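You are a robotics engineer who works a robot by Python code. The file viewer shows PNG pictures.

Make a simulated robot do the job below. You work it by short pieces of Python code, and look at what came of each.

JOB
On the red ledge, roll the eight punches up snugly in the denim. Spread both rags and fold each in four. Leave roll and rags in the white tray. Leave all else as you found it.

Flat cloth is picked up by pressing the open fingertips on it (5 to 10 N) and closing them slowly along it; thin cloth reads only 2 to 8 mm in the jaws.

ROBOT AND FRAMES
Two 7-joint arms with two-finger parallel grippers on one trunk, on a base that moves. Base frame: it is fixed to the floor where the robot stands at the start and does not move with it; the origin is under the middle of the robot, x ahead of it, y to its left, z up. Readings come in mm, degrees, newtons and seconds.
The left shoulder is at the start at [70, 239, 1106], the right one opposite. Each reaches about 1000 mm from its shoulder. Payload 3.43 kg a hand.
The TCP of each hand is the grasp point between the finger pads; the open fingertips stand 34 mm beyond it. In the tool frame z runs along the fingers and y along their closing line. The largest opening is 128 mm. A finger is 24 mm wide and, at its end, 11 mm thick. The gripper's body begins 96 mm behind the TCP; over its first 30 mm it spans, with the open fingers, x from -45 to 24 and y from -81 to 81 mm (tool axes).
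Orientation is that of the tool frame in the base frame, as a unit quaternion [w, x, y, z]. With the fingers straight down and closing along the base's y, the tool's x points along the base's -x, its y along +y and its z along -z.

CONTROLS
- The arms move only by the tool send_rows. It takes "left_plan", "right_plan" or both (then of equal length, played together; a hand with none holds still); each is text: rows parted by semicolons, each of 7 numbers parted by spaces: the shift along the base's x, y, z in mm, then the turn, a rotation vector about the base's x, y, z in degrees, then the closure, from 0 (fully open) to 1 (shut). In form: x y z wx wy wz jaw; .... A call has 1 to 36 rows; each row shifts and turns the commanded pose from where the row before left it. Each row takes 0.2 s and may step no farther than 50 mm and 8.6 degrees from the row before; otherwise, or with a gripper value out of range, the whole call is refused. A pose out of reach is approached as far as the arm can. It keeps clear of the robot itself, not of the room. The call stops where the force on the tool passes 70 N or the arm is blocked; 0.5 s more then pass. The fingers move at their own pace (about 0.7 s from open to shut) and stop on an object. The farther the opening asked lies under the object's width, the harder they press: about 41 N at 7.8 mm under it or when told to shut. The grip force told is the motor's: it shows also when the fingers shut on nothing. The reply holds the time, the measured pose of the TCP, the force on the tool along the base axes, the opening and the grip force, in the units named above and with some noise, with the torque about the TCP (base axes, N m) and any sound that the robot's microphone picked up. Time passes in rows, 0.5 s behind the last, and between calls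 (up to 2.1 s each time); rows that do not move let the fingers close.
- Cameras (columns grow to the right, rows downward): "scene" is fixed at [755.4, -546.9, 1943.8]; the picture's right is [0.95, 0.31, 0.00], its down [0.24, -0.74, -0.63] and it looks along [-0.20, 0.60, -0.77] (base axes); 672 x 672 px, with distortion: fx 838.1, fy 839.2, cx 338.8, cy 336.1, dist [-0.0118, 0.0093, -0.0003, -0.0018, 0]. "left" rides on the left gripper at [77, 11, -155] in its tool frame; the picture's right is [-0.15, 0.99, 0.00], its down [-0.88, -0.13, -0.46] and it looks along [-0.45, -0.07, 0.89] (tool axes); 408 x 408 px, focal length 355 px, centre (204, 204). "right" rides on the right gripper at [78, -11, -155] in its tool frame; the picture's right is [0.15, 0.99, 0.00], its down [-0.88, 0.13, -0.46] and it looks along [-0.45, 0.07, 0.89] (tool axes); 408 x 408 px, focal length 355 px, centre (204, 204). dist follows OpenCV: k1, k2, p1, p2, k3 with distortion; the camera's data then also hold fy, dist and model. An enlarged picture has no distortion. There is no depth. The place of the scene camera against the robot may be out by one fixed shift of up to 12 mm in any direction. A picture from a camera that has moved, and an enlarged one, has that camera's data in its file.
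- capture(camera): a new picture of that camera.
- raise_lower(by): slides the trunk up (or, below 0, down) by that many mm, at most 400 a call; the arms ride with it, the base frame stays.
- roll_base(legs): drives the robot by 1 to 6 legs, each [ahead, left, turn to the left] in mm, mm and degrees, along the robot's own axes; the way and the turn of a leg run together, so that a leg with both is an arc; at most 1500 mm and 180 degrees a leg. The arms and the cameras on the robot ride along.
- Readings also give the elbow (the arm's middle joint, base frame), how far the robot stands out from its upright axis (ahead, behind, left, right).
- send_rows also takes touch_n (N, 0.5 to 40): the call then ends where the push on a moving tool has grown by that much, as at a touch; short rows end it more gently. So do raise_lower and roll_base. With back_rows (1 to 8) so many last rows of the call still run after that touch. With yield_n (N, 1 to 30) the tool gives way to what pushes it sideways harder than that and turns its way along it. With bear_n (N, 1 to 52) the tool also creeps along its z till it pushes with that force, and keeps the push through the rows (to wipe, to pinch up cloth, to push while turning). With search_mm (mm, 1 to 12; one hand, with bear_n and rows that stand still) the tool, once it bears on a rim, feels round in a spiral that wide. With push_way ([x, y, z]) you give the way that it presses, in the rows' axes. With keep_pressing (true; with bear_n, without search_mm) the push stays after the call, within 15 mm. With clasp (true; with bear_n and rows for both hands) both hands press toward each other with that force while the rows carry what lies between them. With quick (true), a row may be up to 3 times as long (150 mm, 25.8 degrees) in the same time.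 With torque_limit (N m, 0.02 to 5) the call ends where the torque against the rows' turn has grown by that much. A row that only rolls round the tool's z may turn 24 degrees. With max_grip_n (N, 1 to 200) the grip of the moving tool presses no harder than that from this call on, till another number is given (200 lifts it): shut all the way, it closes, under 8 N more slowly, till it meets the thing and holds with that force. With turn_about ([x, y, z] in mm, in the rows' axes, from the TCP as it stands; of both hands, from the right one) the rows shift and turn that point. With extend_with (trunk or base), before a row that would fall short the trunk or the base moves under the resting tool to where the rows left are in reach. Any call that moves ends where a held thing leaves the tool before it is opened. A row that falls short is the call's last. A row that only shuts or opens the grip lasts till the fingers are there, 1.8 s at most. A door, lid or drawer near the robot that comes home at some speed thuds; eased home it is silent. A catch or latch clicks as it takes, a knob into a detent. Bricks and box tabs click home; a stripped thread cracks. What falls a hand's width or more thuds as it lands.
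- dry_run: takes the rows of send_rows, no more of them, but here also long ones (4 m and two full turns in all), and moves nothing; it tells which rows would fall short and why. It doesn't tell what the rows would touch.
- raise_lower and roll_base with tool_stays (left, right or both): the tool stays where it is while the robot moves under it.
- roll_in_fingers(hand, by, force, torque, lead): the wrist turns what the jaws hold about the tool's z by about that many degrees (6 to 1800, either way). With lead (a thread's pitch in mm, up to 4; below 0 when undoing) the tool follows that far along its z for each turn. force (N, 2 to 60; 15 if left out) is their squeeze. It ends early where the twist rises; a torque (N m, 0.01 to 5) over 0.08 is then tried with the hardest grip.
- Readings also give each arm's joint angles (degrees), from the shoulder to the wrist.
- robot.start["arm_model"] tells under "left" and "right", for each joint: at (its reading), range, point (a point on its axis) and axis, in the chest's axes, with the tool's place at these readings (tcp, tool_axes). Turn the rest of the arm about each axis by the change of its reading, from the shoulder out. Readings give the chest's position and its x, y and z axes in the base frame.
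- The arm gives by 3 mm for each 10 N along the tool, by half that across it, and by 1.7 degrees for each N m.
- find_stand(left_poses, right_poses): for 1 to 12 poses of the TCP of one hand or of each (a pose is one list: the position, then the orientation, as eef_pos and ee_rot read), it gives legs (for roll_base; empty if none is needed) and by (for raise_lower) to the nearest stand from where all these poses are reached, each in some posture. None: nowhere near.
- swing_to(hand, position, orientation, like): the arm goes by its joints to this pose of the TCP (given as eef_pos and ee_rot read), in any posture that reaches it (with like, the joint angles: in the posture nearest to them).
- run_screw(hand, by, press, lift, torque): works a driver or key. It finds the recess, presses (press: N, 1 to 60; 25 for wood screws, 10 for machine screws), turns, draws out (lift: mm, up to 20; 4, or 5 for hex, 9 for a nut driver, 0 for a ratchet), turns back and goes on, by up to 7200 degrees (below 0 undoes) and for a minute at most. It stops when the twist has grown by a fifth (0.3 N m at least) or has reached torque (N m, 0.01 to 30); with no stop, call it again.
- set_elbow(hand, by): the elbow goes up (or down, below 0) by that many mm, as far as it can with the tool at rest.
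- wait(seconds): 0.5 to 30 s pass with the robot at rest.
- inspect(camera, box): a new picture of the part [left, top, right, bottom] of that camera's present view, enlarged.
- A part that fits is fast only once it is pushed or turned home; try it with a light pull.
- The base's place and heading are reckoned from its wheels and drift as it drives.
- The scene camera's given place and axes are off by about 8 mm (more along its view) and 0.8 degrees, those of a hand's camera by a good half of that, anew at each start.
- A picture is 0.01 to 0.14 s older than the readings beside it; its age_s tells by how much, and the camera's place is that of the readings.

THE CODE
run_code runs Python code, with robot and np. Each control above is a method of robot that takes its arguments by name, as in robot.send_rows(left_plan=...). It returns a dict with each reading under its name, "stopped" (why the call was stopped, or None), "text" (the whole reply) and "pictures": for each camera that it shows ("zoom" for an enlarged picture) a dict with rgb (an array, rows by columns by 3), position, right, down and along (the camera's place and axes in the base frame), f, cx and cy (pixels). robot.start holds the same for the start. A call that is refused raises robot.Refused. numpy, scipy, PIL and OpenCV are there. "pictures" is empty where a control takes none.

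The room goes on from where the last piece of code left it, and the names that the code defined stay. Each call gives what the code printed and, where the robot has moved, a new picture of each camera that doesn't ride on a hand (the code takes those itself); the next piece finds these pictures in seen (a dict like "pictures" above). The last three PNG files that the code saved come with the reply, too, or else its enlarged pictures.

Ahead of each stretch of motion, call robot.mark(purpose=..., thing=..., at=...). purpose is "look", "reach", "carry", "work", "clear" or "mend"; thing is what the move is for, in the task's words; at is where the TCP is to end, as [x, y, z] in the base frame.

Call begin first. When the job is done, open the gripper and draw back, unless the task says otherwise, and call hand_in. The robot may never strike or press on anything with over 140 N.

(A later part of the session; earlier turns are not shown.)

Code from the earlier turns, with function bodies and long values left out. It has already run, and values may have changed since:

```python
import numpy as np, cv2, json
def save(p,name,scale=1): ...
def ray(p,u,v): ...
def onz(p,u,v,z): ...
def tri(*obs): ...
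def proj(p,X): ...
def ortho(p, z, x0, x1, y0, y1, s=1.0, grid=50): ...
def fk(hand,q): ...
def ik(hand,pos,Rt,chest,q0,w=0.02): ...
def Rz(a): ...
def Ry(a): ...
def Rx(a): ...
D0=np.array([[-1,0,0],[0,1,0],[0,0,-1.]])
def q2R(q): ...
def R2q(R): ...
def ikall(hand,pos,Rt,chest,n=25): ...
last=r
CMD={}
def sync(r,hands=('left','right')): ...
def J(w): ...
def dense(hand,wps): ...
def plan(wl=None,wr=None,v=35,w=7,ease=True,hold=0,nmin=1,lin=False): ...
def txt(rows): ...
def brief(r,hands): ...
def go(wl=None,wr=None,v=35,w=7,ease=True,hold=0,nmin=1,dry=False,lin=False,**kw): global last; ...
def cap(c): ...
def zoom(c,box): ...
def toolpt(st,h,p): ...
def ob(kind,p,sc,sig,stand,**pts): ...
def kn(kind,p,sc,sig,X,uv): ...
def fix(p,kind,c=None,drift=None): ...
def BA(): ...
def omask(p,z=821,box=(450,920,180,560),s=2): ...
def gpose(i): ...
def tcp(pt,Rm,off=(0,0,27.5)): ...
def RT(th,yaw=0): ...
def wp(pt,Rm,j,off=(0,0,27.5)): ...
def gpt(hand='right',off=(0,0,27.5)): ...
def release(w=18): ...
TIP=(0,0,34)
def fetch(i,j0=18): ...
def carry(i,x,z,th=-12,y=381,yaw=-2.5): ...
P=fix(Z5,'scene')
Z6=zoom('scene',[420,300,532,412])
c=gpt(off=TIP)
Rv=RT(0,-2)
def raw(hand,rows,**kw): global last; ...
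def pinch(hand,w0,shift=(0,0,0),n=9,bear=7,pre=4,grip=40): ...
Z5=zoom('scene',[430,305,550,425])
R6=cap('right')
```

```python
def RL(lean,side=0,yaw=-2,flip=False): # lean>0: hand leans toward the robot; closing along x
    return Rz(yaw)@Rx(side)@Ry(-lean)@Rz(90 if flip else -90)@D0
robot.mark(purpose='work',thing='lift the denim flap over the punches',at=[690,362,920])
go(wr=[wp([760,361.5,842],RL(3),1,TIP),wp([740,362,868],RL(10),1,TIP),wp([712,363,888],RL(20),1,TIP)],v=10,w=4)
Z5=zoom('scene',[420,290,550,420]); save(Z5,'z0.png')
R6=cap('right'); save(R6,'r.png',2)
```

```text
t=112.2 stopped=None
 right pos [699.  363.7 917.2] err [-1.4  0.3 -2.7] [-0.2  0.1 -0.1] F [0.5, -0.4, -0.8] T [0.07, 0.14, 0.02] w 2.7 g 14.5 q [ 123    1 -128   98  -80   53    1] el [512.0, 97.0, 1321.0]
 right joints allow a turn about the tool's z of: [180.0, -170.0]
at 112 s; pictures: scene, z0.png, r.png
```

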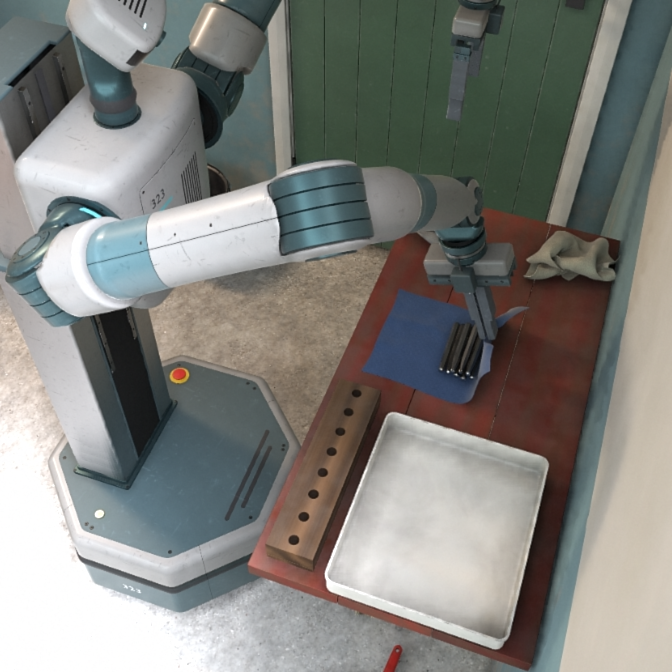

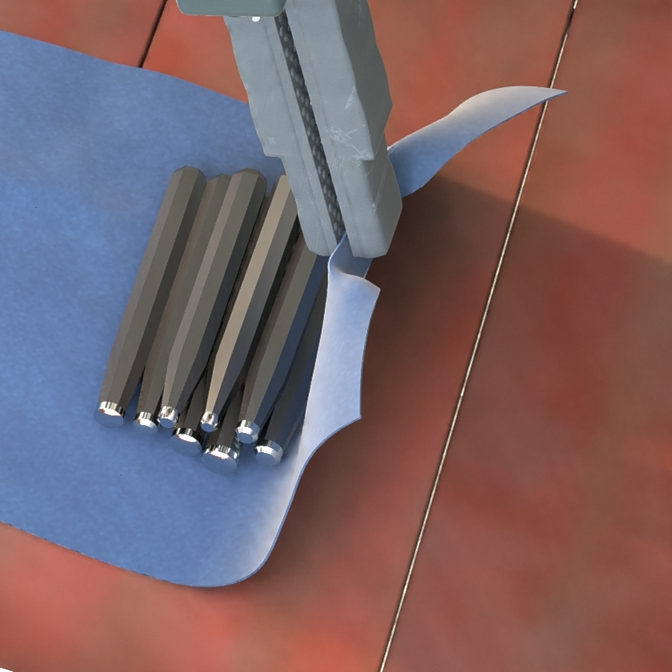

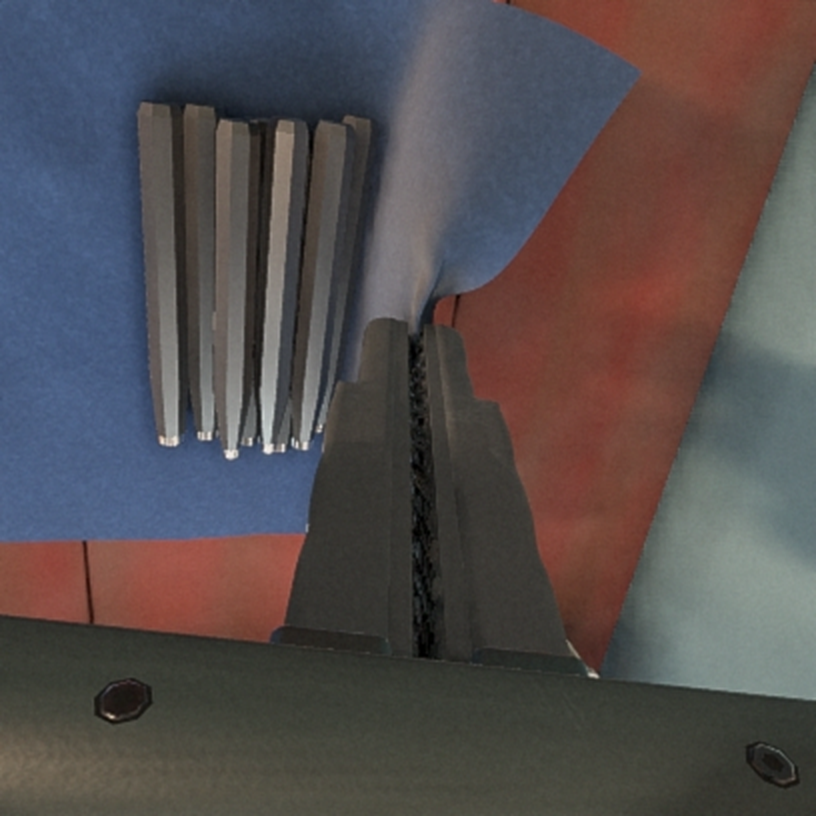

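```python
sync(last,['right'])
go(wr=[wp([700,363,897],RL(24),1,TIP),wp([682,364,902],RL(28),1,TIP)],v=6,w=4)
Z5=zoom('scene',[410,290,540,420]); save(Z5,'z0.png')
R6=cap('right'); save(R6,'r.png',2)
```

```text
t=114.2 stopped=None
 right pos [666.  363.9 931.5] err [-0.  -0.7 -0.5] [0.4 0.1 0.3] F [-0.3, -0.5, -0.9] T [0.08, -0.01, 0.03] w 2.7 g 14.9 q [ 129   -1 -129  109  -92   50   19] el [488.0, 111.0, 1357.0]
 right joints allow a turn about the tool's z of: [150.0, -190.0]
at 115 s; pictures: scene, z0.png, r.png
```

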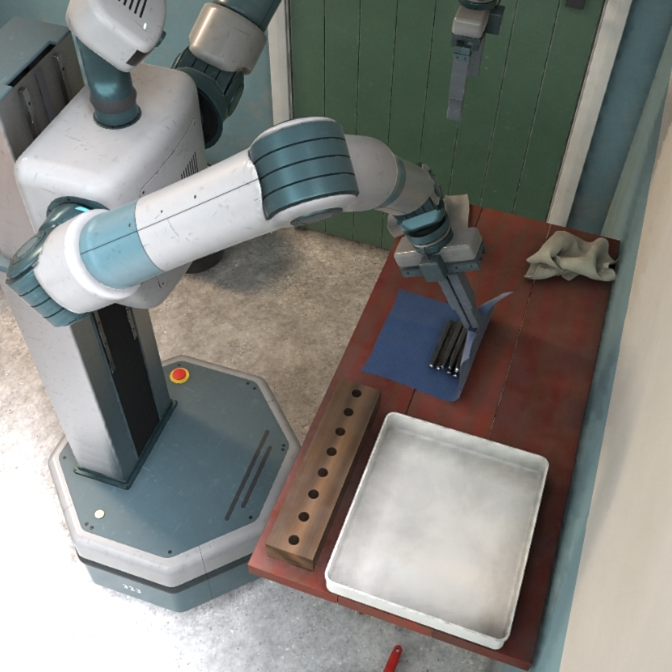

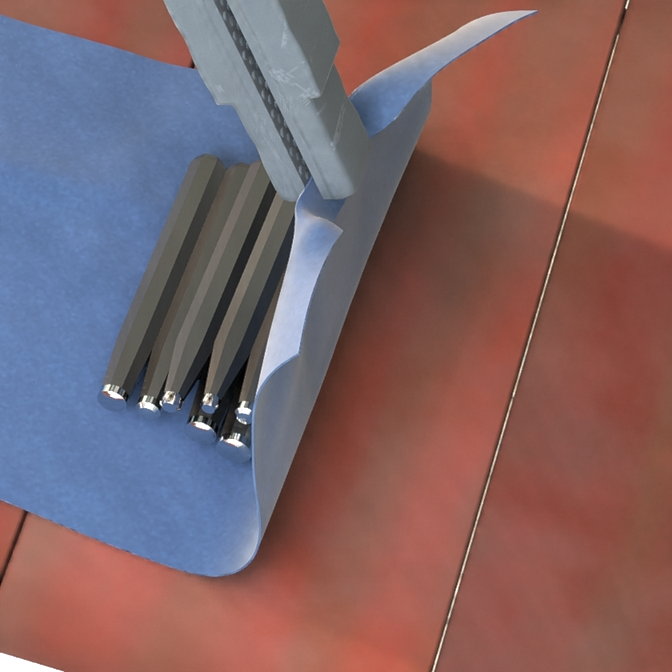

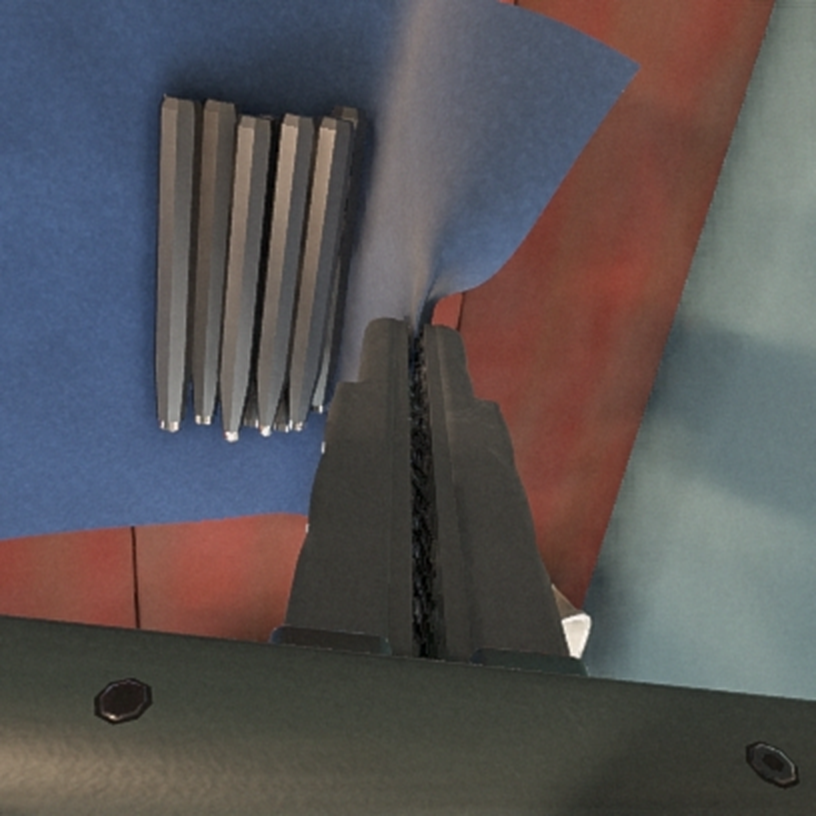

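```python
P=fix(Z5,'scene');Q=fix(R6,'right')
print('corner',tri((P,537,11),(Q,640/2,66/2)))
def curve3d(Pa,ptsa,Pb,ptsb,sa=1,sb=1):
    ptsb=np.array(ptsb,float)/sb;t=np.linspace(0,len(ptsb)-1,200)
    B=np.array([np.interp(t,range(len(ptsb)),ptsb[:,k]) for k in (0,1)]).T
    for u,v in ptsa:
        c=[tri((Pa,u/sa,v/sa),(Pb,*b)) for b in B]
        o,d=ray(Pa,u/sa,v/sa)
        e=[np.linalg.norm(np.cross(x[0]-o,d)) for x in c];i=int(np.argmin(e));print((u,v),c[i][0],round(e[i],1),B[i]*sb)
curve3d(Q,[(440,296),(465,290),(490,278),(510,258),(530,228),(560,180),(600,122)],P,[(368,137),(385,128),(400,112),(412,92),(435,72),(470,47),(505,27),(537,11)],2,1)
print('fold/upper outline')
print('rods near ends',[onz(P,*a,z) for a,z in [((113,398),827.5),((149,406),827.5),((170,401),838),((202,428),827.5),((210,403),839),((235,446),827.5),((244,412),840)]])
print(onz(P,205,155,832.5))
print('-y corner',onz(P,299,353,900),onz(P,299,353,915))
L2=cap('left'); save(L2,'l.png',2)
R7=zoom('right',[190,0,350,180]); save(R7,'r.png',2)
Z7=zoom('scene',[440,270,530,360]); save(Z7,'z.png')
```

```text
corner (array([731.7, 444.6, 912.7]), [0.2, 0.2])
(440, 296) [690.5 383.1 901.9] 1.0 [368. 137.]
(465, 290) [695.  385.4 905.3] 0.0 [381.8 129.7]
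(490, 278) [699.  390.1 910. ] 0.0 [399.5 112.5]
(510, 258) [701.3 396.6 913.9] 0.1 [412.6  91.5]
(530, 228) [705.4 404.6 914.6] 0.0 [431.2  75.3]
(560, 180) [712.2 416.7 914.4] 0.0 [460.   54.2]
(600, 122) [721.5 430.9 913.8] 0.1 [496.9  31.6]
fold/upper outline
rods near ends [array([632.9, 313.3, 827.5]), array([644.7, 314. , 827.5]), array([651.7, 310. , 838. ]), array([663.2, 310.9, 827.5]), array([664.1, 312.7, 839. ]), array([675. , 307.2, 827.5]), array([675.4, 311.9, 840. ])]
[636.5 419.9 832.5]
-y corner [690.3 293.  900. ] [691.3 280.9 915. ]
at 115 s; pictures: l.png, r.png, z.png
```

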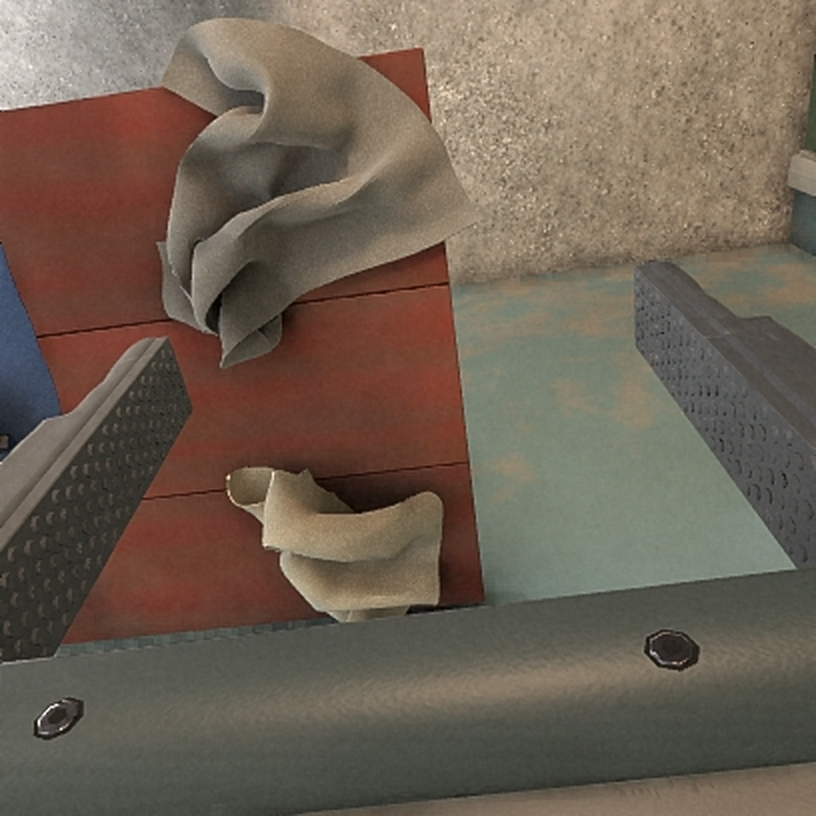

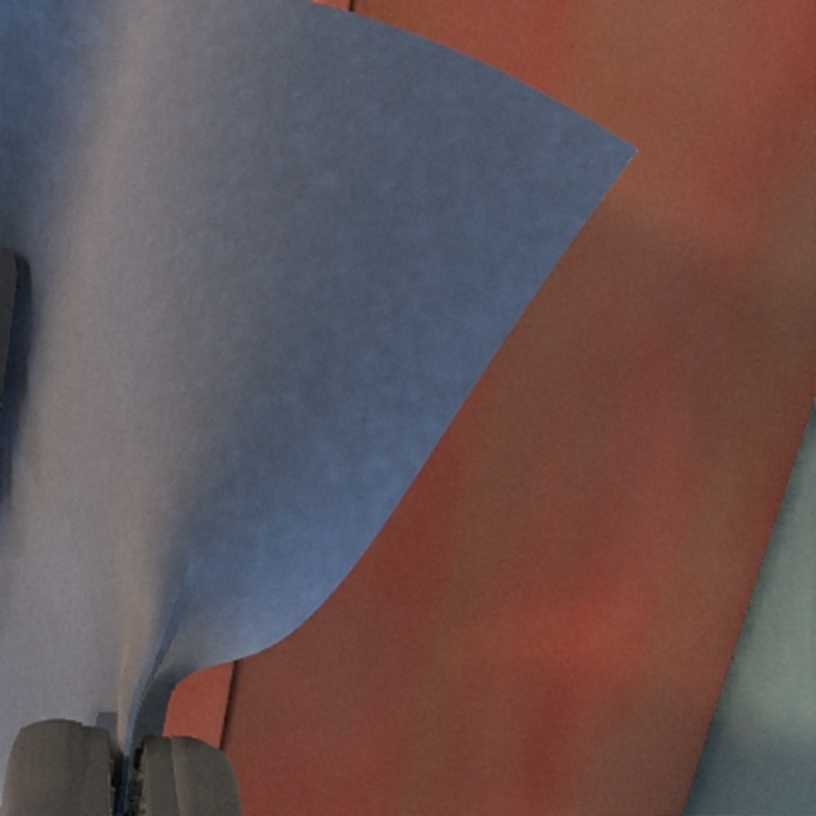

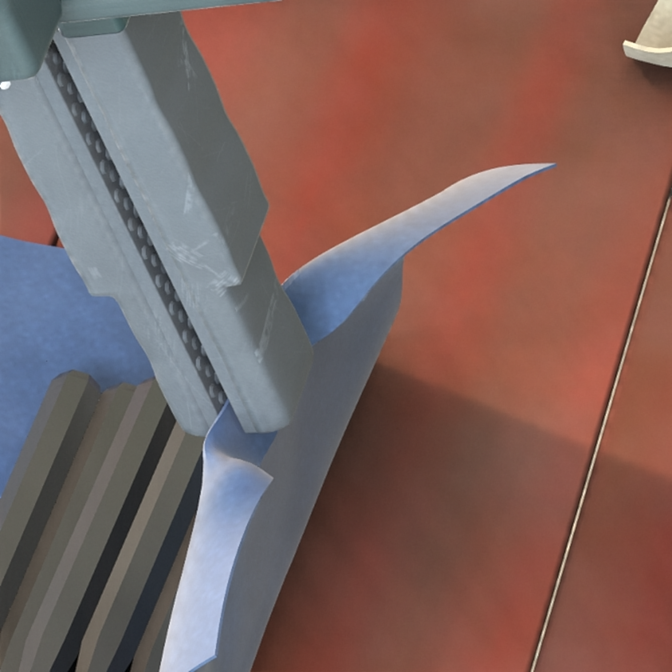

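```python
print(last['chest position']);CH=np.array(last['chest position'])
o,d=ray(Q,345/2,108/2)
for x in (688,691,694): print(o+d*(x-o[0])/d[0])
RW=RL(0,-55)
print(RW)
for n,pt,Rm in [('pre',[684,500,935],RW),('wall',[688,352,832],RW),('grip',[680,380,823],RL(-15,0)),('turn',[660,380,835],RL(50,0))]:
    print(n)
    for q,el in ikall('left',tcp(pt,Rm,TIP),Rm,CH,n=30): print('  ',q,el)
```

```text
[73.8, 318.9, 1105.8]
[688.  421.8 833. ]
[691.  421.2 826.2]
[694.  420.5 819.5]
[[ 0.   1.  -0. ]
 [ 0.6 -0.  -0.8]
 [-0.8 -0.  -0.6]]
pre
   [-57.9 135.4  33.3  93.4   2.7  50.8  75.5] [ 423.1  844.5 1254. ]
   [120.6  -7.2 143.3  93.4  77.2  96.5  23.9] [ 520.6  522.1 1303. ]
   [ 83.7  56.5 -83.5  93.4 -44.3  63.2 113. ] [ 402.6  896.1 1082.6]
   [ 65.4  52.4 -55.   93.4 121.7 -74.2 -57.5] [ 404.9  880.3 1007.5]
   [ -52.3  144.3   18.    93.4 -158.7  -53.4 -119.8] [ 438.2  798.4 1300. ]
wall
   [ 76.2  42.3 -87.9  95.1 -54.9  45.9 119.8] [ 469.8  821.  1028.7]
   [ 65.2  40.7 -70.7  95.  -66.7  55.1 126.4] [458.  813.1 973.3]
   [ 110.6   27.3 -146.6   95.1 -155.6  -34.  -121.7] [ 513.3  737.1 1219.6]
   [ 54.7  36.3 -53.3  95.1 102.9 -66.1 -49.5] [446.2 789.9 915.6]
grip
   [ 100.    15.4 -111.6   78.6  -63.3   82.2  144.6] [ 556.5  641.2 1169.8]
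   [  93.8   17.1 -100.6   78.6  108.5  -89.5  -32.3] [ 558.2  652.3 1130.2]
turn
   [ 16.9 -12.7 -24.8 133.8 157.4 105.3  97.7] [290.5 449.7 718.8]
   [  23.7   -0.7  -34.1  133.9  -14.4 -110.7  -65.5] [338.3 533.8 726.3]
   [  91.7   23.1 -111.3  133.9   30.6  -94.6   25.3] [ 546.2  696.8 1108.2]
   [ 105.9   15.4 -127.5  133.8 -146.2   84.4 -138.7] [ 548.8  645.7 1204.4]
   [  58.1   24.6  -74.2  133.8 -164.   109.9  169.9] [487.4 706.7 903.1]
at 115 s; pictures: none, as the robot has not moved
```

```python
pre_t=tcp([684,515,950],RW,TIP)
q0=np.array(last['left_joint angles'])
q1,e,el=ik('left',pre_t,RW,CH,np.array([90,55,-90,93,136,-63,-67.]),w=0.3);print(q1,e,el)
for s in np.linspace(0,1,9):
    p,Rm,pts=fk('left',q0+(q1-q0)*s);print(round(s,2),p+CH,Rm[:,2].round(2),pts[3]+CH,pts[5]+CH)
go(wl=[(pre_t,RW,0)],dry=True)
```

```text
[ 86.7  57.6 -85.7  92.5 138.1 -64.8 -68.3] 0.03880680647932789 [ 396.8  901.2 1095.8]
0.0 [ 555.9  720.3 1111.1] [ 0. -0. -1.] [ 255.8  879.1 1366.2] [ 554.3  721.3 1347.1]
0.12 [ 536.6  788.1 1104.3] [ 0.1 -0.2 -1. ] [ 191.4  922.9 1325.7] [ 515.4  826.7 1336.2]
0.25 [ 524.7  828.5 1075.2] [ 0.2 -0.3 -0.9] [ 150.7  956.  1265.4] [ 484.2  907.5 1293.8]
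0.38 [ 529.7  837.2 1033.8] [ 0.2 -0.5 -0.8] [ 139.4  977.1 1196.4] [ 475.1  955.3 1230.8]
0.5 [553.2 814.2 993.4] [ 0.2 -0.6 -0.7] [ 158.4  985.4 1131.3] [ 494.3  966.2 1164.1]
0.62 [589.4 763.7 965.1] [ 0.2 -0.8 -0.6] [ 203.2  981.1 1081.8] [ 537.8  941.9 1111. ]
0.75 [628.5 693.9 953.5] [ 0.1 -0.8 -0.6] [ 265.4  964.8 1056.9] [ 593.8  888.4 1082.6]
0.88 [661.6 616.1 957. ] [ 0.1 -0.8 -0.5] [ 333.9  937.6 1061.6] [ 648.7  815.9 1082. ]
1.0 [685.  542.8 969.5] [-0.  -0.8 -0.6] [ 396.8  901.2 1095.8] [ 691.7  736.  1104.9]
17 rows: every row is in reach
at 115 s; pictures: scene
```

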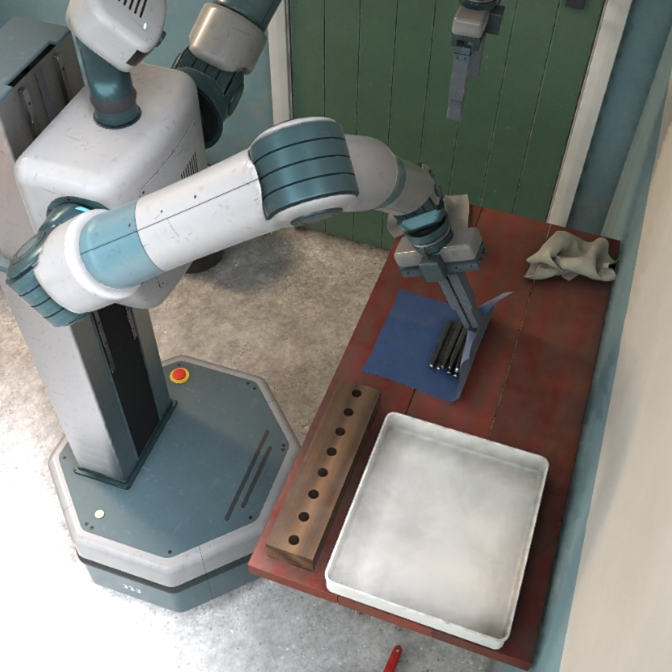

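```python
robot.mark(purpose='reach',thing='punches on the denim',at=pre_t.tolist())
r=robot.swing_to(hand='left',position=pre_t.tolist(),orientation=R2q(RW),like=q1.tolist()); last=r
CMD['left']=[pre_t,RW,0.0]; brief(r,['left','right'])
L3=cap('left'); save(L3,'l.png',2); ST5=dict(last)
```

```text
t=121.9 stopped=None
 left pos [685.1 542.6 969.7] err [ 0.1 -0.2  0.2] [-0.2 -0.1  0.2] F [2.0, 0.4, -1.6] T [-0.28, 0.15, -0.27] w 127.8 g 0.0 q [ 87  58 -85  94 138 -64 -67] el [393.0, 903.0, 1095.0]
 right pos [666.3 364.4 932.1] err [ 0.3 -0.2  0.1] [0.4 0.1 0.3] F [-0.3, -0.1, -0.3] T [0.05, 0.03, 0.03] w 2.7 g 14.8 q [ 129   -1 -129  109  -92   50   19] el [487.0, 112.0, 1358.0]
at 122 s; pictures: scene, l.png
```

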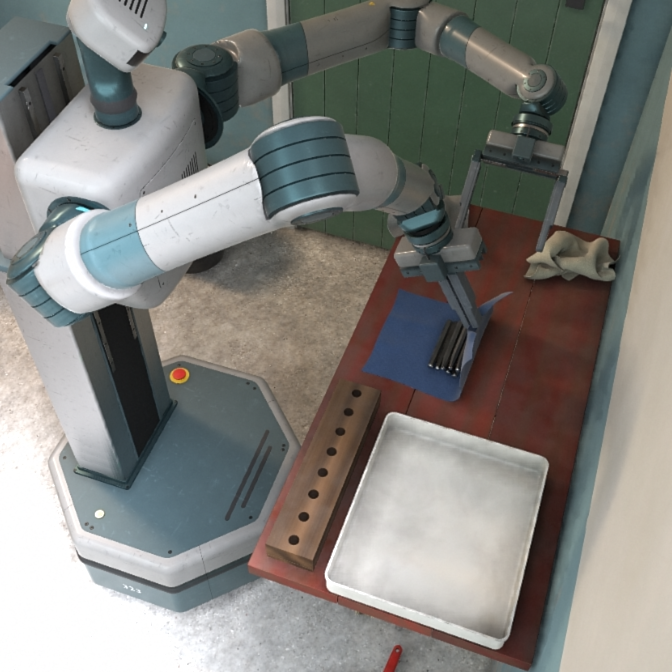

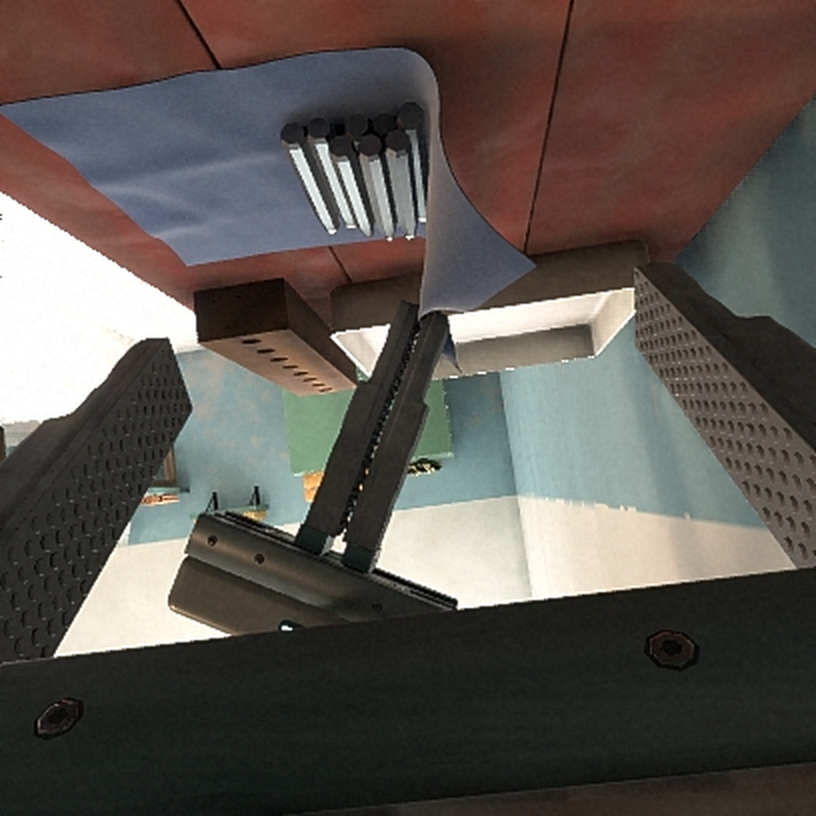

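```python
def warp(p,Pts):
    d=Pts-p['position']
    zz=d@p['along'];x=d@p['right']/zz;y=d@p['down']/zz
    if 'dist' in p and p['dist'] is not None:
        k1,k2,p1,p2,k3=p['dist'];r2=x*x+y*y;k=1+k1*r2+k2*r2*r2
        x,y=x*k+2*p1*x*y+p2*(r2+2*x*x),y*k+p1*(r2+2*y*y)+2*p2*x*y
    u=p['cx']+p['f']*x;v=p['cy']+p.get('fy',p['f'])*y
    return cv2.remap(np.ascontiguousarray(p['rgb']),u.astype(np.float32),v.astype(np.float32),cv2.INTER_CUBIC)
def side(p,y,x0,x1,z0,z1,s=5,grid=10,gam=0.7):
    xs=x0+np.arange(int((x1-x0)*s))/s; zs=z1-np.arange(int((z1-z0)*s))/s
    Z,X=np.meshgrid(zs,xs,indexing='ij')
    im=warp(p,np.stack([X,np.full_like(X,y),Z],-1)); im=(255*(im/255.)**gam).astype(np.uint8)
    ov=im.copy()
    for gx in range(int(np.ceil(x0/grid))*grid,int(x1),grid): c=int((gx-x0)*s);cv2.line(ov,(c,0),(c,im.shape[0]),(255,255,0),1)
    for gz in range(int(np.ceil(z0/grid))*grid,int(z1),grid): r=int((z1-gz)*s);cv2.line(ov,(0,r),(im.shape[1],r),(255,255,0),1)
    im=cv2.addWeighted(im,0.85,ov,0.15,0)
    for gx in range(int(np.ceil(x0/grid))*grid,int(x1),grid): cv2.putText(im,str(gx),(int((gx-x0)*s)+1,12),0,0.38,(255,255,0),1)
    for gz in range(int(np.ceil(z0/grid))*grid,int(z1),grid): cv2.putText(im,str(gz),(2,int((z1-gz)*s)-2),0,0.38,(255,255,0),1)
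    return im
def look(cam,center,half,y=None,name='s.png',s=5,zr=None):
    p=fix(cap(cam),cam);c=proj(p,center);dist=(np.array(center)-p['position'])@p['along'];h=max(p['f']*half/dist,34 if cam!='scene' else 56)
    W=p['rgb'].shape[1]
    box=[max(0,c[0]-h),max(0,c[1]-h),min(W,c[0]+h),min(W,c[1]+h)]
    return fix(zoom(cam,box),cam)
Zl=look('left',[680,420,865],85); save(side(Zl,420,605,755,805,935),'s.png')
PL=fix(L3,'left')
for sy in (-1,1): print(proj(PL,toolpt(ST5,'right',[12,sy*2.6,34]))*2)
print(proj(PL,[731.7,444.6,912.7])*2,(536,266))
```

```text
[417.5 303.3]
[427.5 306.8]
[536.4 266.4] (536, 266)
at 122 s; pictures: s.png
```

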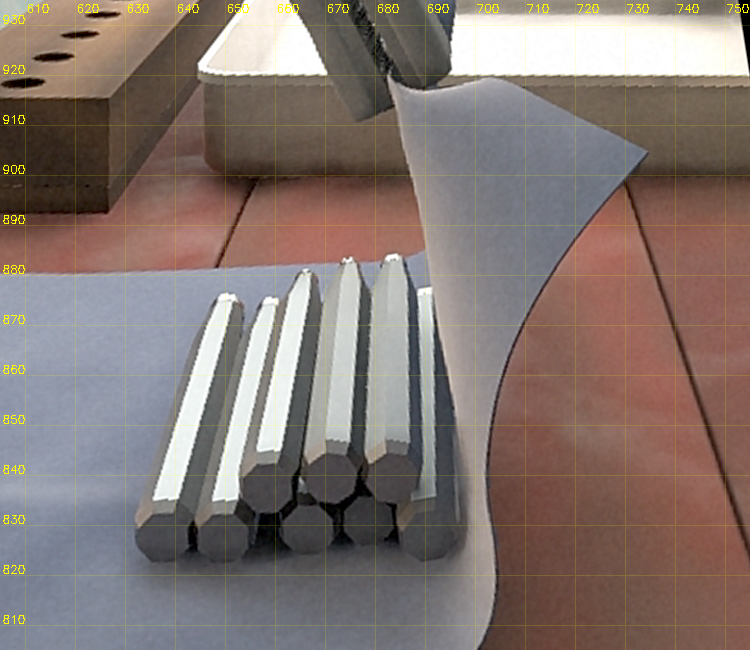

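```python
RW=RL(0,-58)
Rr=CMD['right'][1];cr=gpt('right',TIP)
robot.mark(purpose='reach',thing='punches on the denim',at=tcp([685,352,833.5],RW,TIP).tolist())
go(wl=[wp([685,420,872],RW,0,TIP),wp([683,352,833.5],RW,J(124),TIP)],v=[30,18])
L4=cap('left'); save(L4,'l0.png',1.5)
robot.mark(purpose='work',thing='push the punches together against the flap',at=tcp([688,352,833],RW,TIP).tolist())
go(wl=[wp([675,352,833],RW,J(100),TIP),wp([688,352,833],RW,J(72),TIP)],wr=[wp(cr+[2,0,-1],RL(26),1,TIP),wp([711,362.5,886],RL(8),1,TIP)],v=[4,6],w=4,max_grip_n=40)
Zl=look('left',[690,420,865],75); save(side(Zl,420,620,770,805,935),'s.png')
Z5=zoom('scene',[420,280,550,410]); save(Z5,'z0.png')
```

```text
t=124.5 stopped=None
 left pos [683.6 380.5 851.6] err [-0.4 -0.3  0.1] [0.  0.1 0.1] F [1.9, 0.7, -1.6] T [-0.32, 0.16, -0.27] w 125.1 g 0.0 q [ 77  44 -90  97 130 -43 -64] el [464.0, 828.0, 1033.0]
 left joints allow a turn about the tool's z of: [120.0, -260.0]
t=127.4 stopped=None
 left pos [688.2 380.7 851.2] err [-0.8 -0.1  0.2] [-0.1  0.1 -0.1] F [-0.5, 0.9, -0.7] T [-0.25, 0.11, -0.21] w 71.1 g 0.7 q [ 77  43 -90  95 130 -44 -65] el [465.0, 826.0, 1030.0]
 right pos [706.4 362.5 919.4] err [ 0.1 -0.2 -0.3] [0.3 0.2 0.2] F [-0.3, -0.1, -0.3] T [0.0, -0.06, 0.01] w 2.7 g 15.2 q [ 117    3 -123   87  -67   61  -15] el [530.0, 81.0, 1287.0]
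 left joints allow a turn about the tool's z of: [120.0, -260.0] | right joints allow a turn about the tool's z of: [200.0, -160.0]
at 128 s; pictures: scene, l0.png, s.png, z0.png
```

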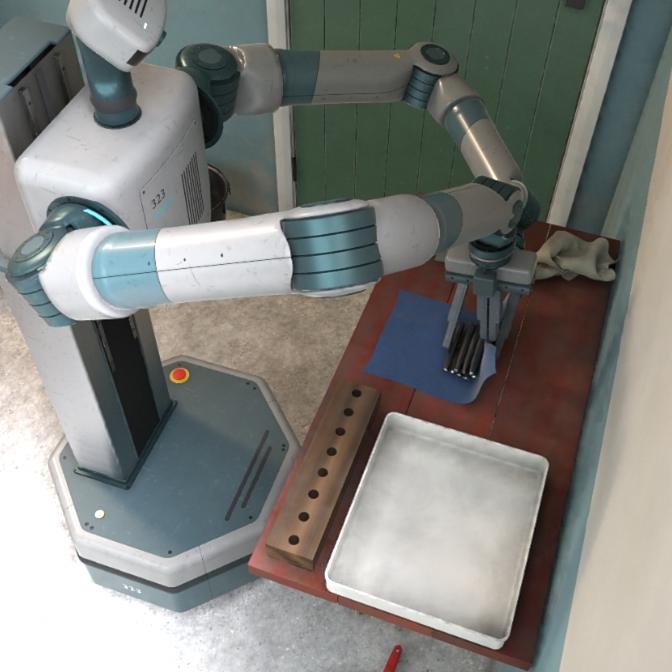

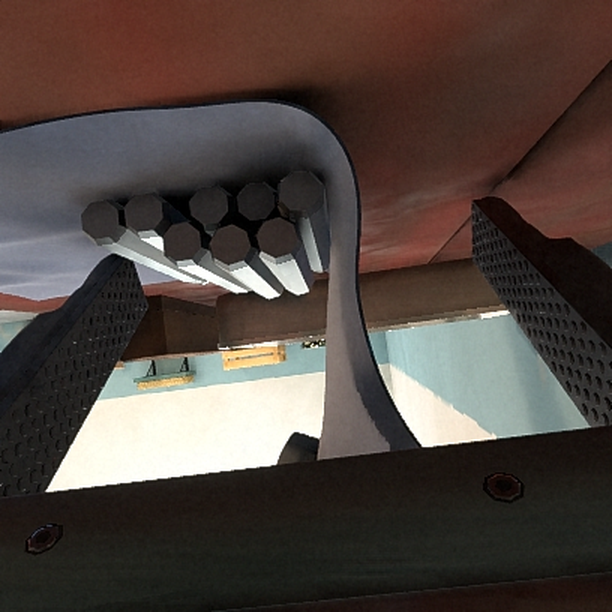

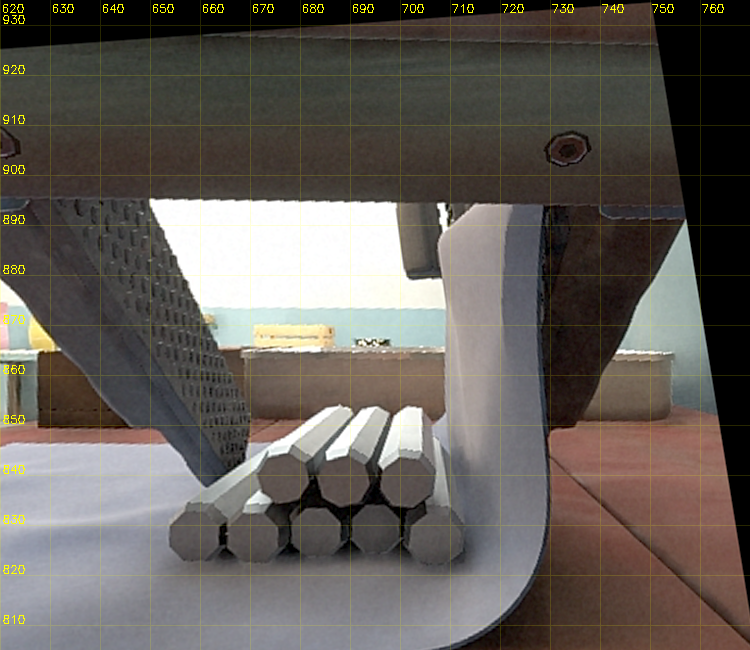

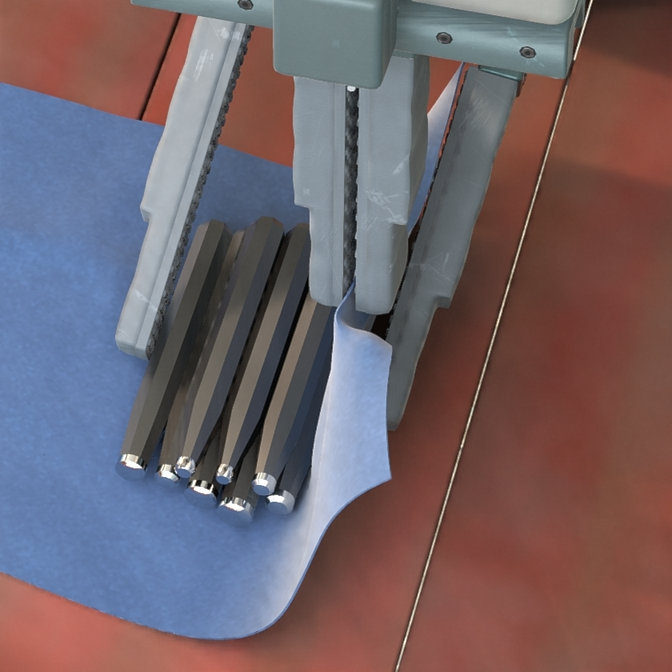

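```python
robot.mark(purpose='work',thing='let the hem of the denim unfold for a single-layer grip',at=tcp([718,362.5,884],RL(5),TIP).tolist())
go(wr=[wp([718,362.5,884],RL(5),J(44),TIP)],nmin=4)
Zl=look('left',[700,400,865],75); save(side(Zl,362,620,770,805,935),'s.png')
Z5=zoom('scene',[430,280,550,400]); save(Z5,'z0.png')
R6=cap('right'); save(R6,'r.png',2)
```

```text
t=128.8 stopped=None
 right pos [715.1 362.3 917.4] err [ 0.1 -0.3 -0.5] [ 0.2 -0.  -0. ] F [-0.1, -0.9, 0.6] T [0.15, 0.01, 0.0] w 43.5 g 0.1 q [ 115    3 -122   83  -64   64  -20] el [536.0, 83.0, 1274.0]
 right joints allow a turn about the tool's z of: [210.0, -150.0]
at 129 s; pictures: scene, s.png, z0.png, r.png
```

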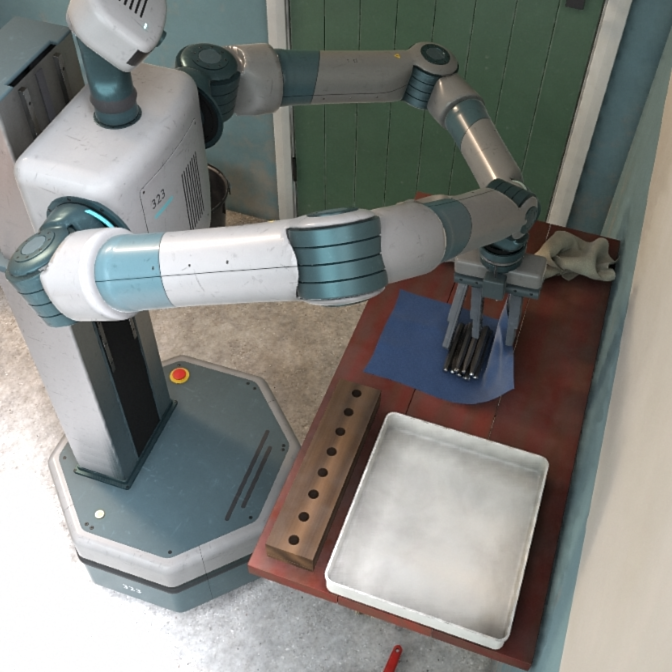

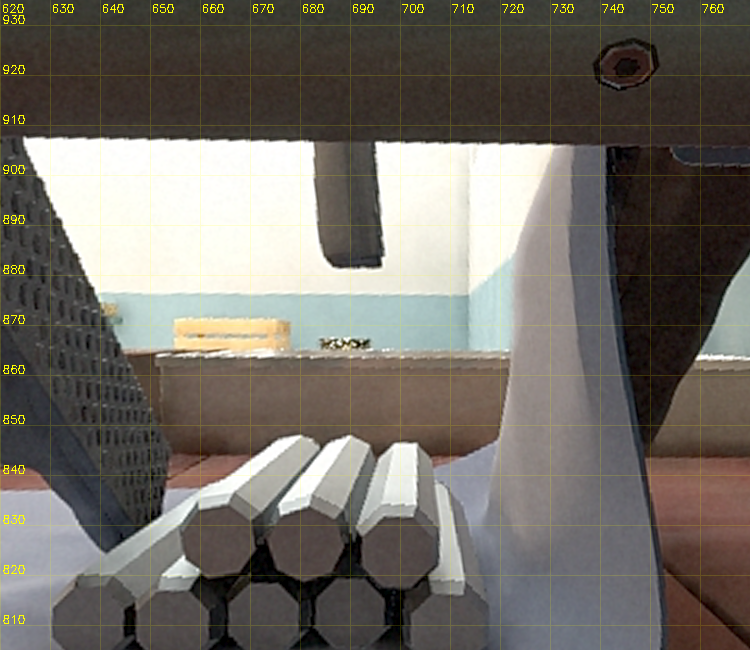

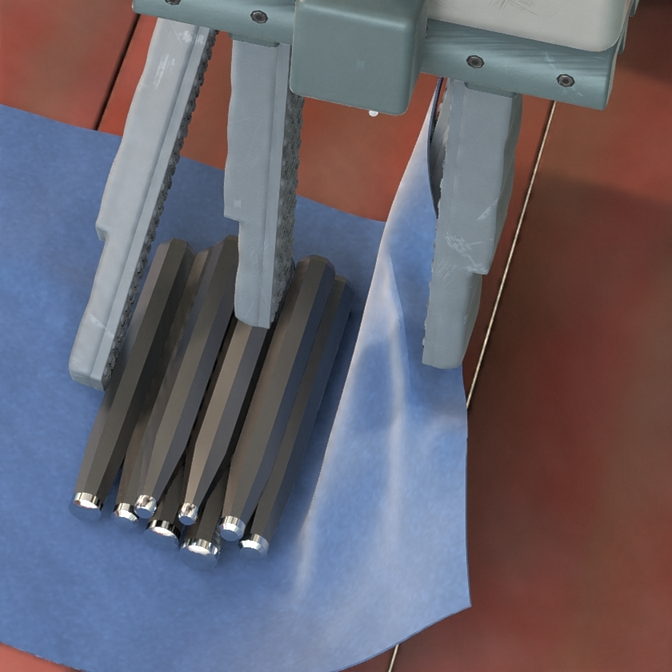

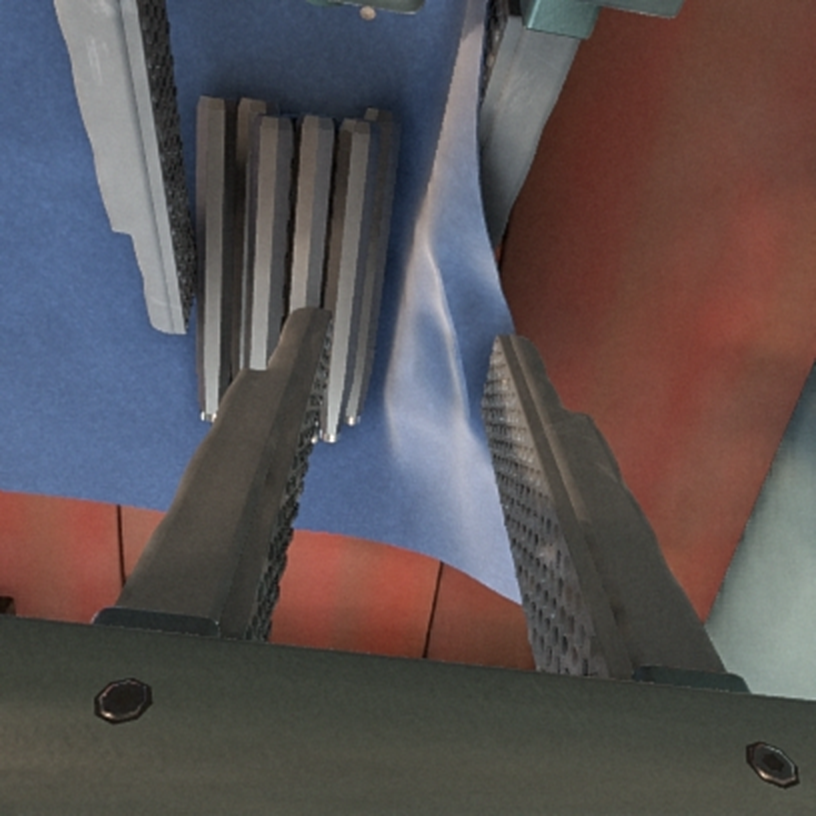

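```python
go(wr=[wp([734,362,886],RL(-3),J(62),TIP)],nmin=3)
Z5=zoom('scene',[440,290,560,410]); save(Z5,'z0.png')
R6=cap('right'); save(R6,'r.png',2)
```

```text
t=129.9 stopped=None
 right pos [736.  361.7 919.7] err [ 0.2 -0.2 -0.3] [ 0.4  0.1 -0. ] F [-0.4, -0.5, 0.7] T [0.07, -0.08, 0.0] w 61.5 g 0.0 q [ 110    2 -119   70  -57   74  -30] el [548.0, 95.0, 1242.0]
 right joints allow a turn about the tool's z of: [220.0, -140.0]
at 130 s; pictures: scene, z0.png, r.png
```

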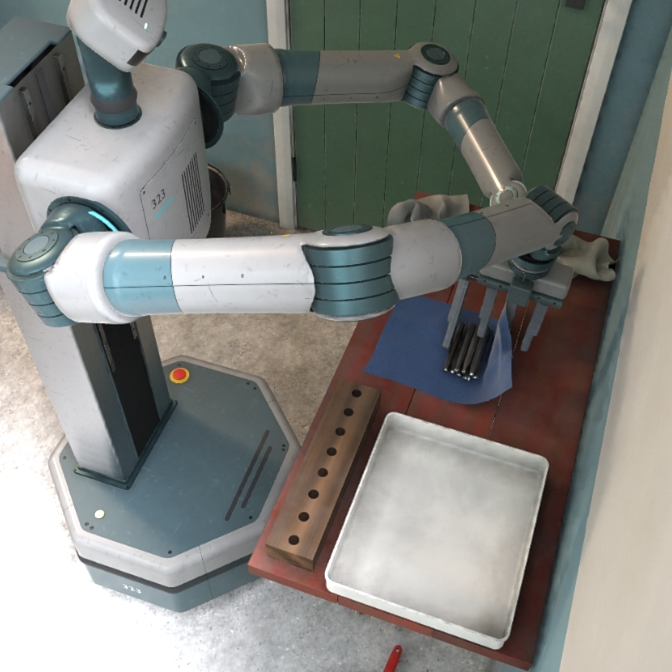

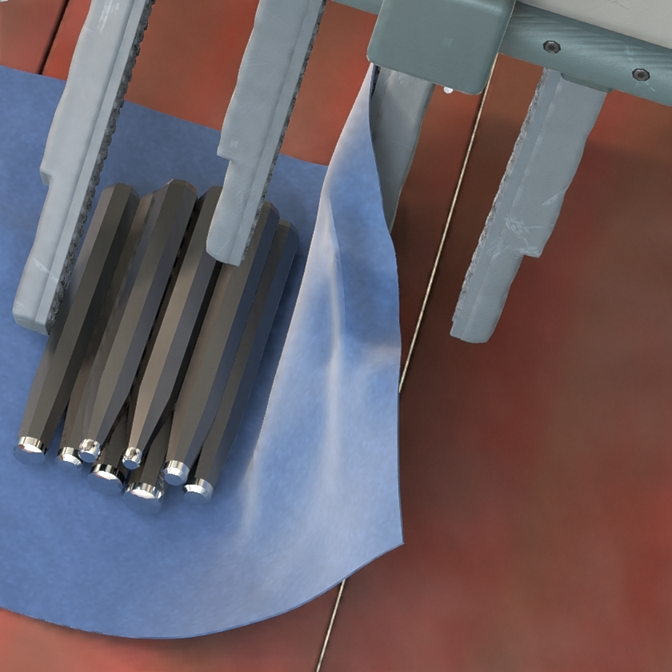

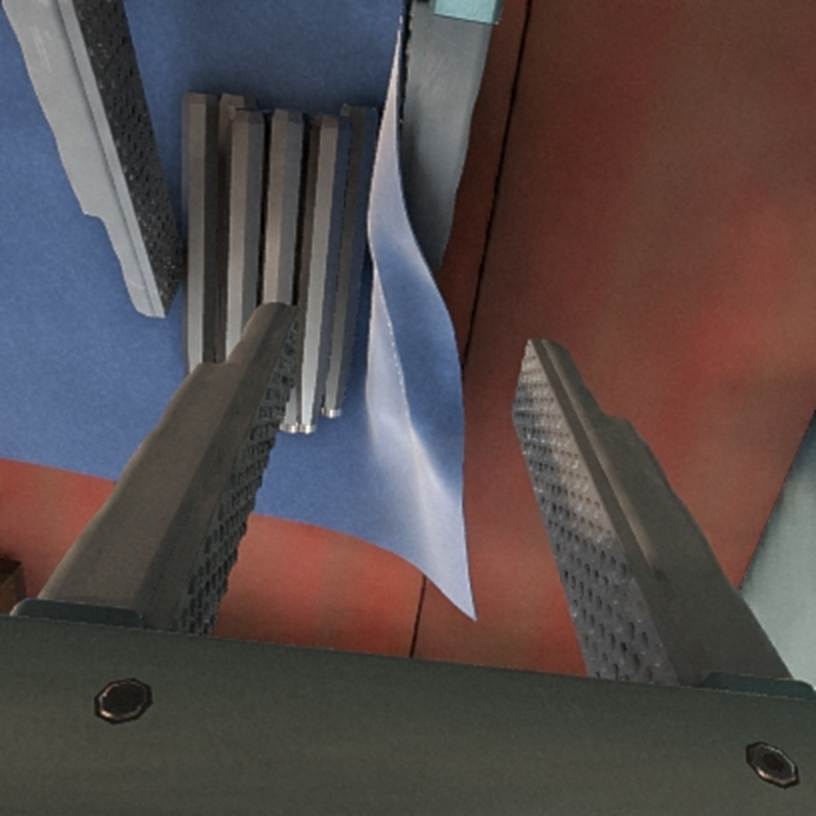

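```python
P=fix(Z5,'scene');Q=fix(R6,'right')
print('corner',tri((P,403,543),(Q,477/2,621/2)))
curve3d(Q,[(400,170),(415,240),(445,300),(458,350),(464,400),(463,470),(466,540)],P,[(371,62),(374,140),(383,205),(396,255),(400,330),(400,400),(399,470),(403,543)],2,1)
print('crease')
curve3d(Q,[(370,245),(385,320),(403,385),(414,430)],P,[(345,135),(325,190),(333,250),(340,320),(337,370),(335,420)],2,1)
```

```text
corner (array([767.5, 271.4, 885.4]), [0.2, 0.2])
(400, 170) [726.5 415.4 904.9] 0.1 [372.3  94.9]
(415, 240) [731.5 399.3 900.2] 0.1 [375.1 148.2]
(445, 300) [741.2 381.5 887.4] 0.0 [389.  228.1]
(458, 350) [746.8 367.2 885.4] 0.0 [396.9 272.7]
(464, 400) [750.8 351.7 884.3] 0.0 [399.3 317.6]
(463, 470) [753.  333.9 893.5] 0.0 [400.  345.5]
(466, 540) [757.4 310.7 894.9] 0.0 [399.9 407. ]
crease
(370, 245) [720.1 392.9 884.5] 0.3 [325.4 188.9]
(385, 320) [725.9 373.5 886.3] 0.0 [331.3 237. ]
(403, 385) [732.9 353.  882.1] 0.0 [338.3 303.5]
(414, 430) [738.  333.6 872.2] 0.0 [336.7 378.5]
at 130 s; pictures: none, as the robot has not moved
```

```python
def fw(x,y,z,w,Rm): return wp([x,y,z],Rm,J(w),(0,w/2,34))
robot.mark(purpose='reach',thing="denim's edge",at=[719,362,933])
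Ra=RL(-10)
go(wr=[fw(757,361.5,876,56,Ra),fw(749,361.5,877,50,Ra),fw(742,362,886,44,Ra),fw(731,362,894,30,RL(-8)),fw(719,362,898.5,10,RL(-4)),fw(715,362,899,0,RL(-2))],v=[9,5,5,5,5,3],w=5,hold=2)
Z5=zoom('scene',[440,280,560,400]); save(Z5,'z0.png')
R6=cap('right'); save(R6,'r.png',2)
```

```text
t=132.2 stopped=None
 right pos [716.2 362.1 933.5] err [0.  0.1 0.5] [0.2 0.2 0.1] F [0.7, -0.9, 0.0] T [0.19, 0.13, 0.0] w 0.0 g 29.2 q [ 114    3 -119   75  -57   72  -27] el [540.0, 87.0, 1263.0]
 right joints allow a turn about the tool's z of: [210.0, -150.0]
at 133 s; pictures: scene, z0.png, r.png
```

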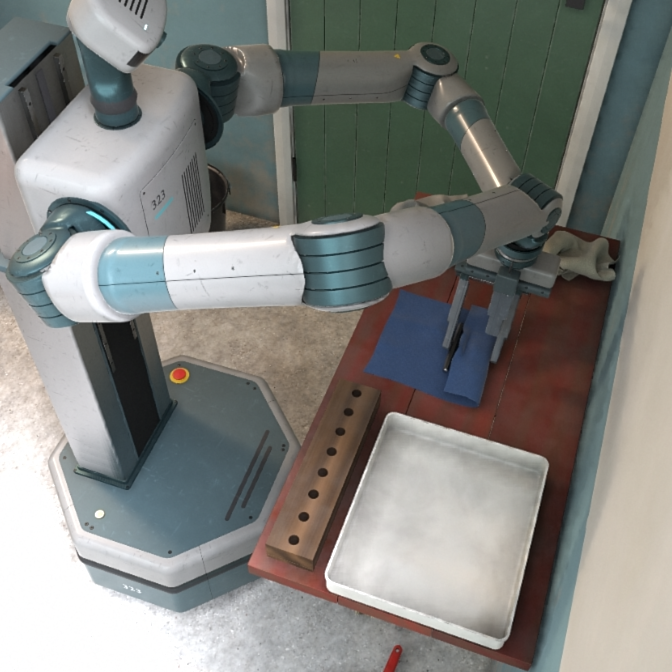

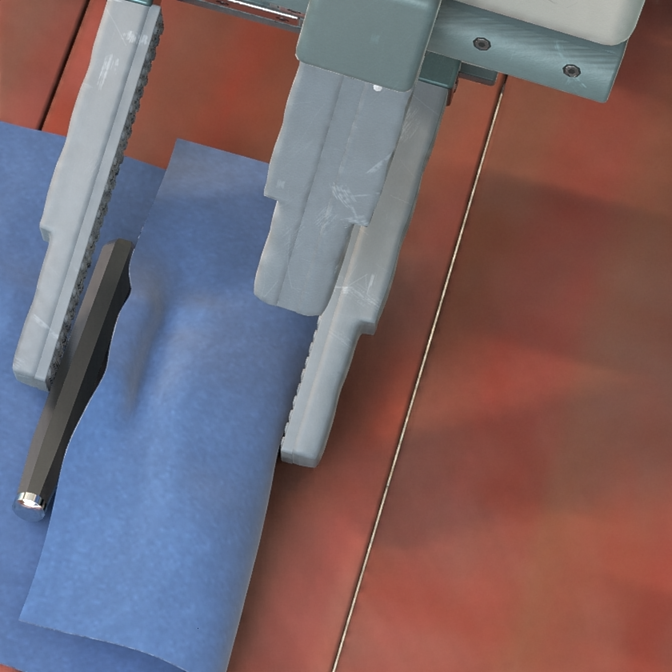

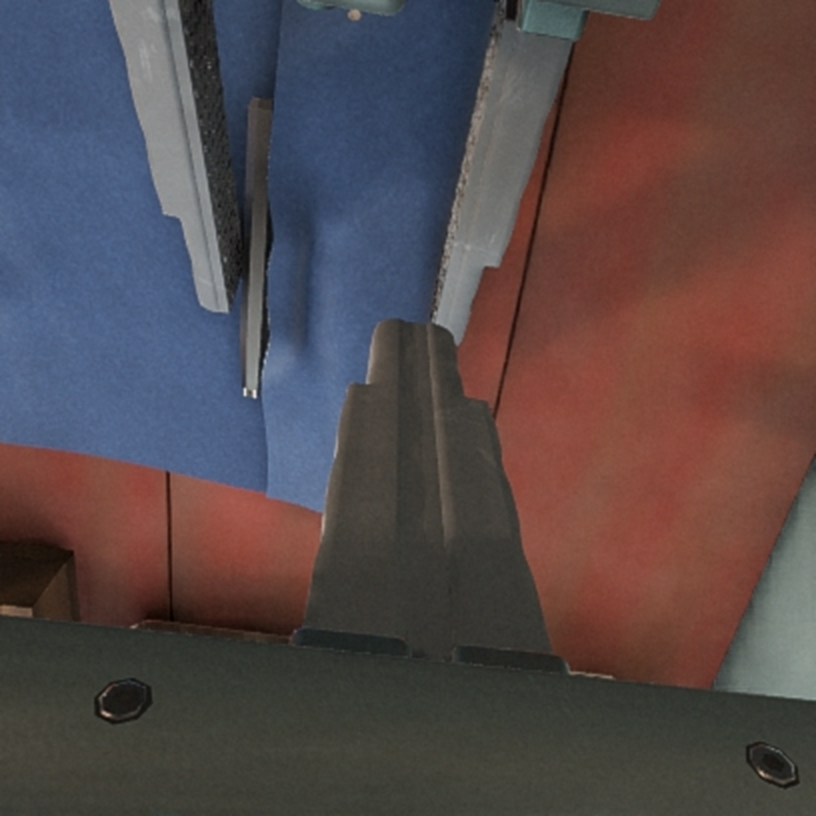

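```python
Zl=look('left',[690,430,850],62); save(side(Zl,420,625,755,800,900,s=6),'s.png'); save(side(Zl,458,625,755,800,900,s=6),'s2.png')
Z5=zoom('scene',[420,295,540,415]); save(Z5,'z0.png')
```

```text
at 133 s; pictures: s.png, s2.png, z0.png
```

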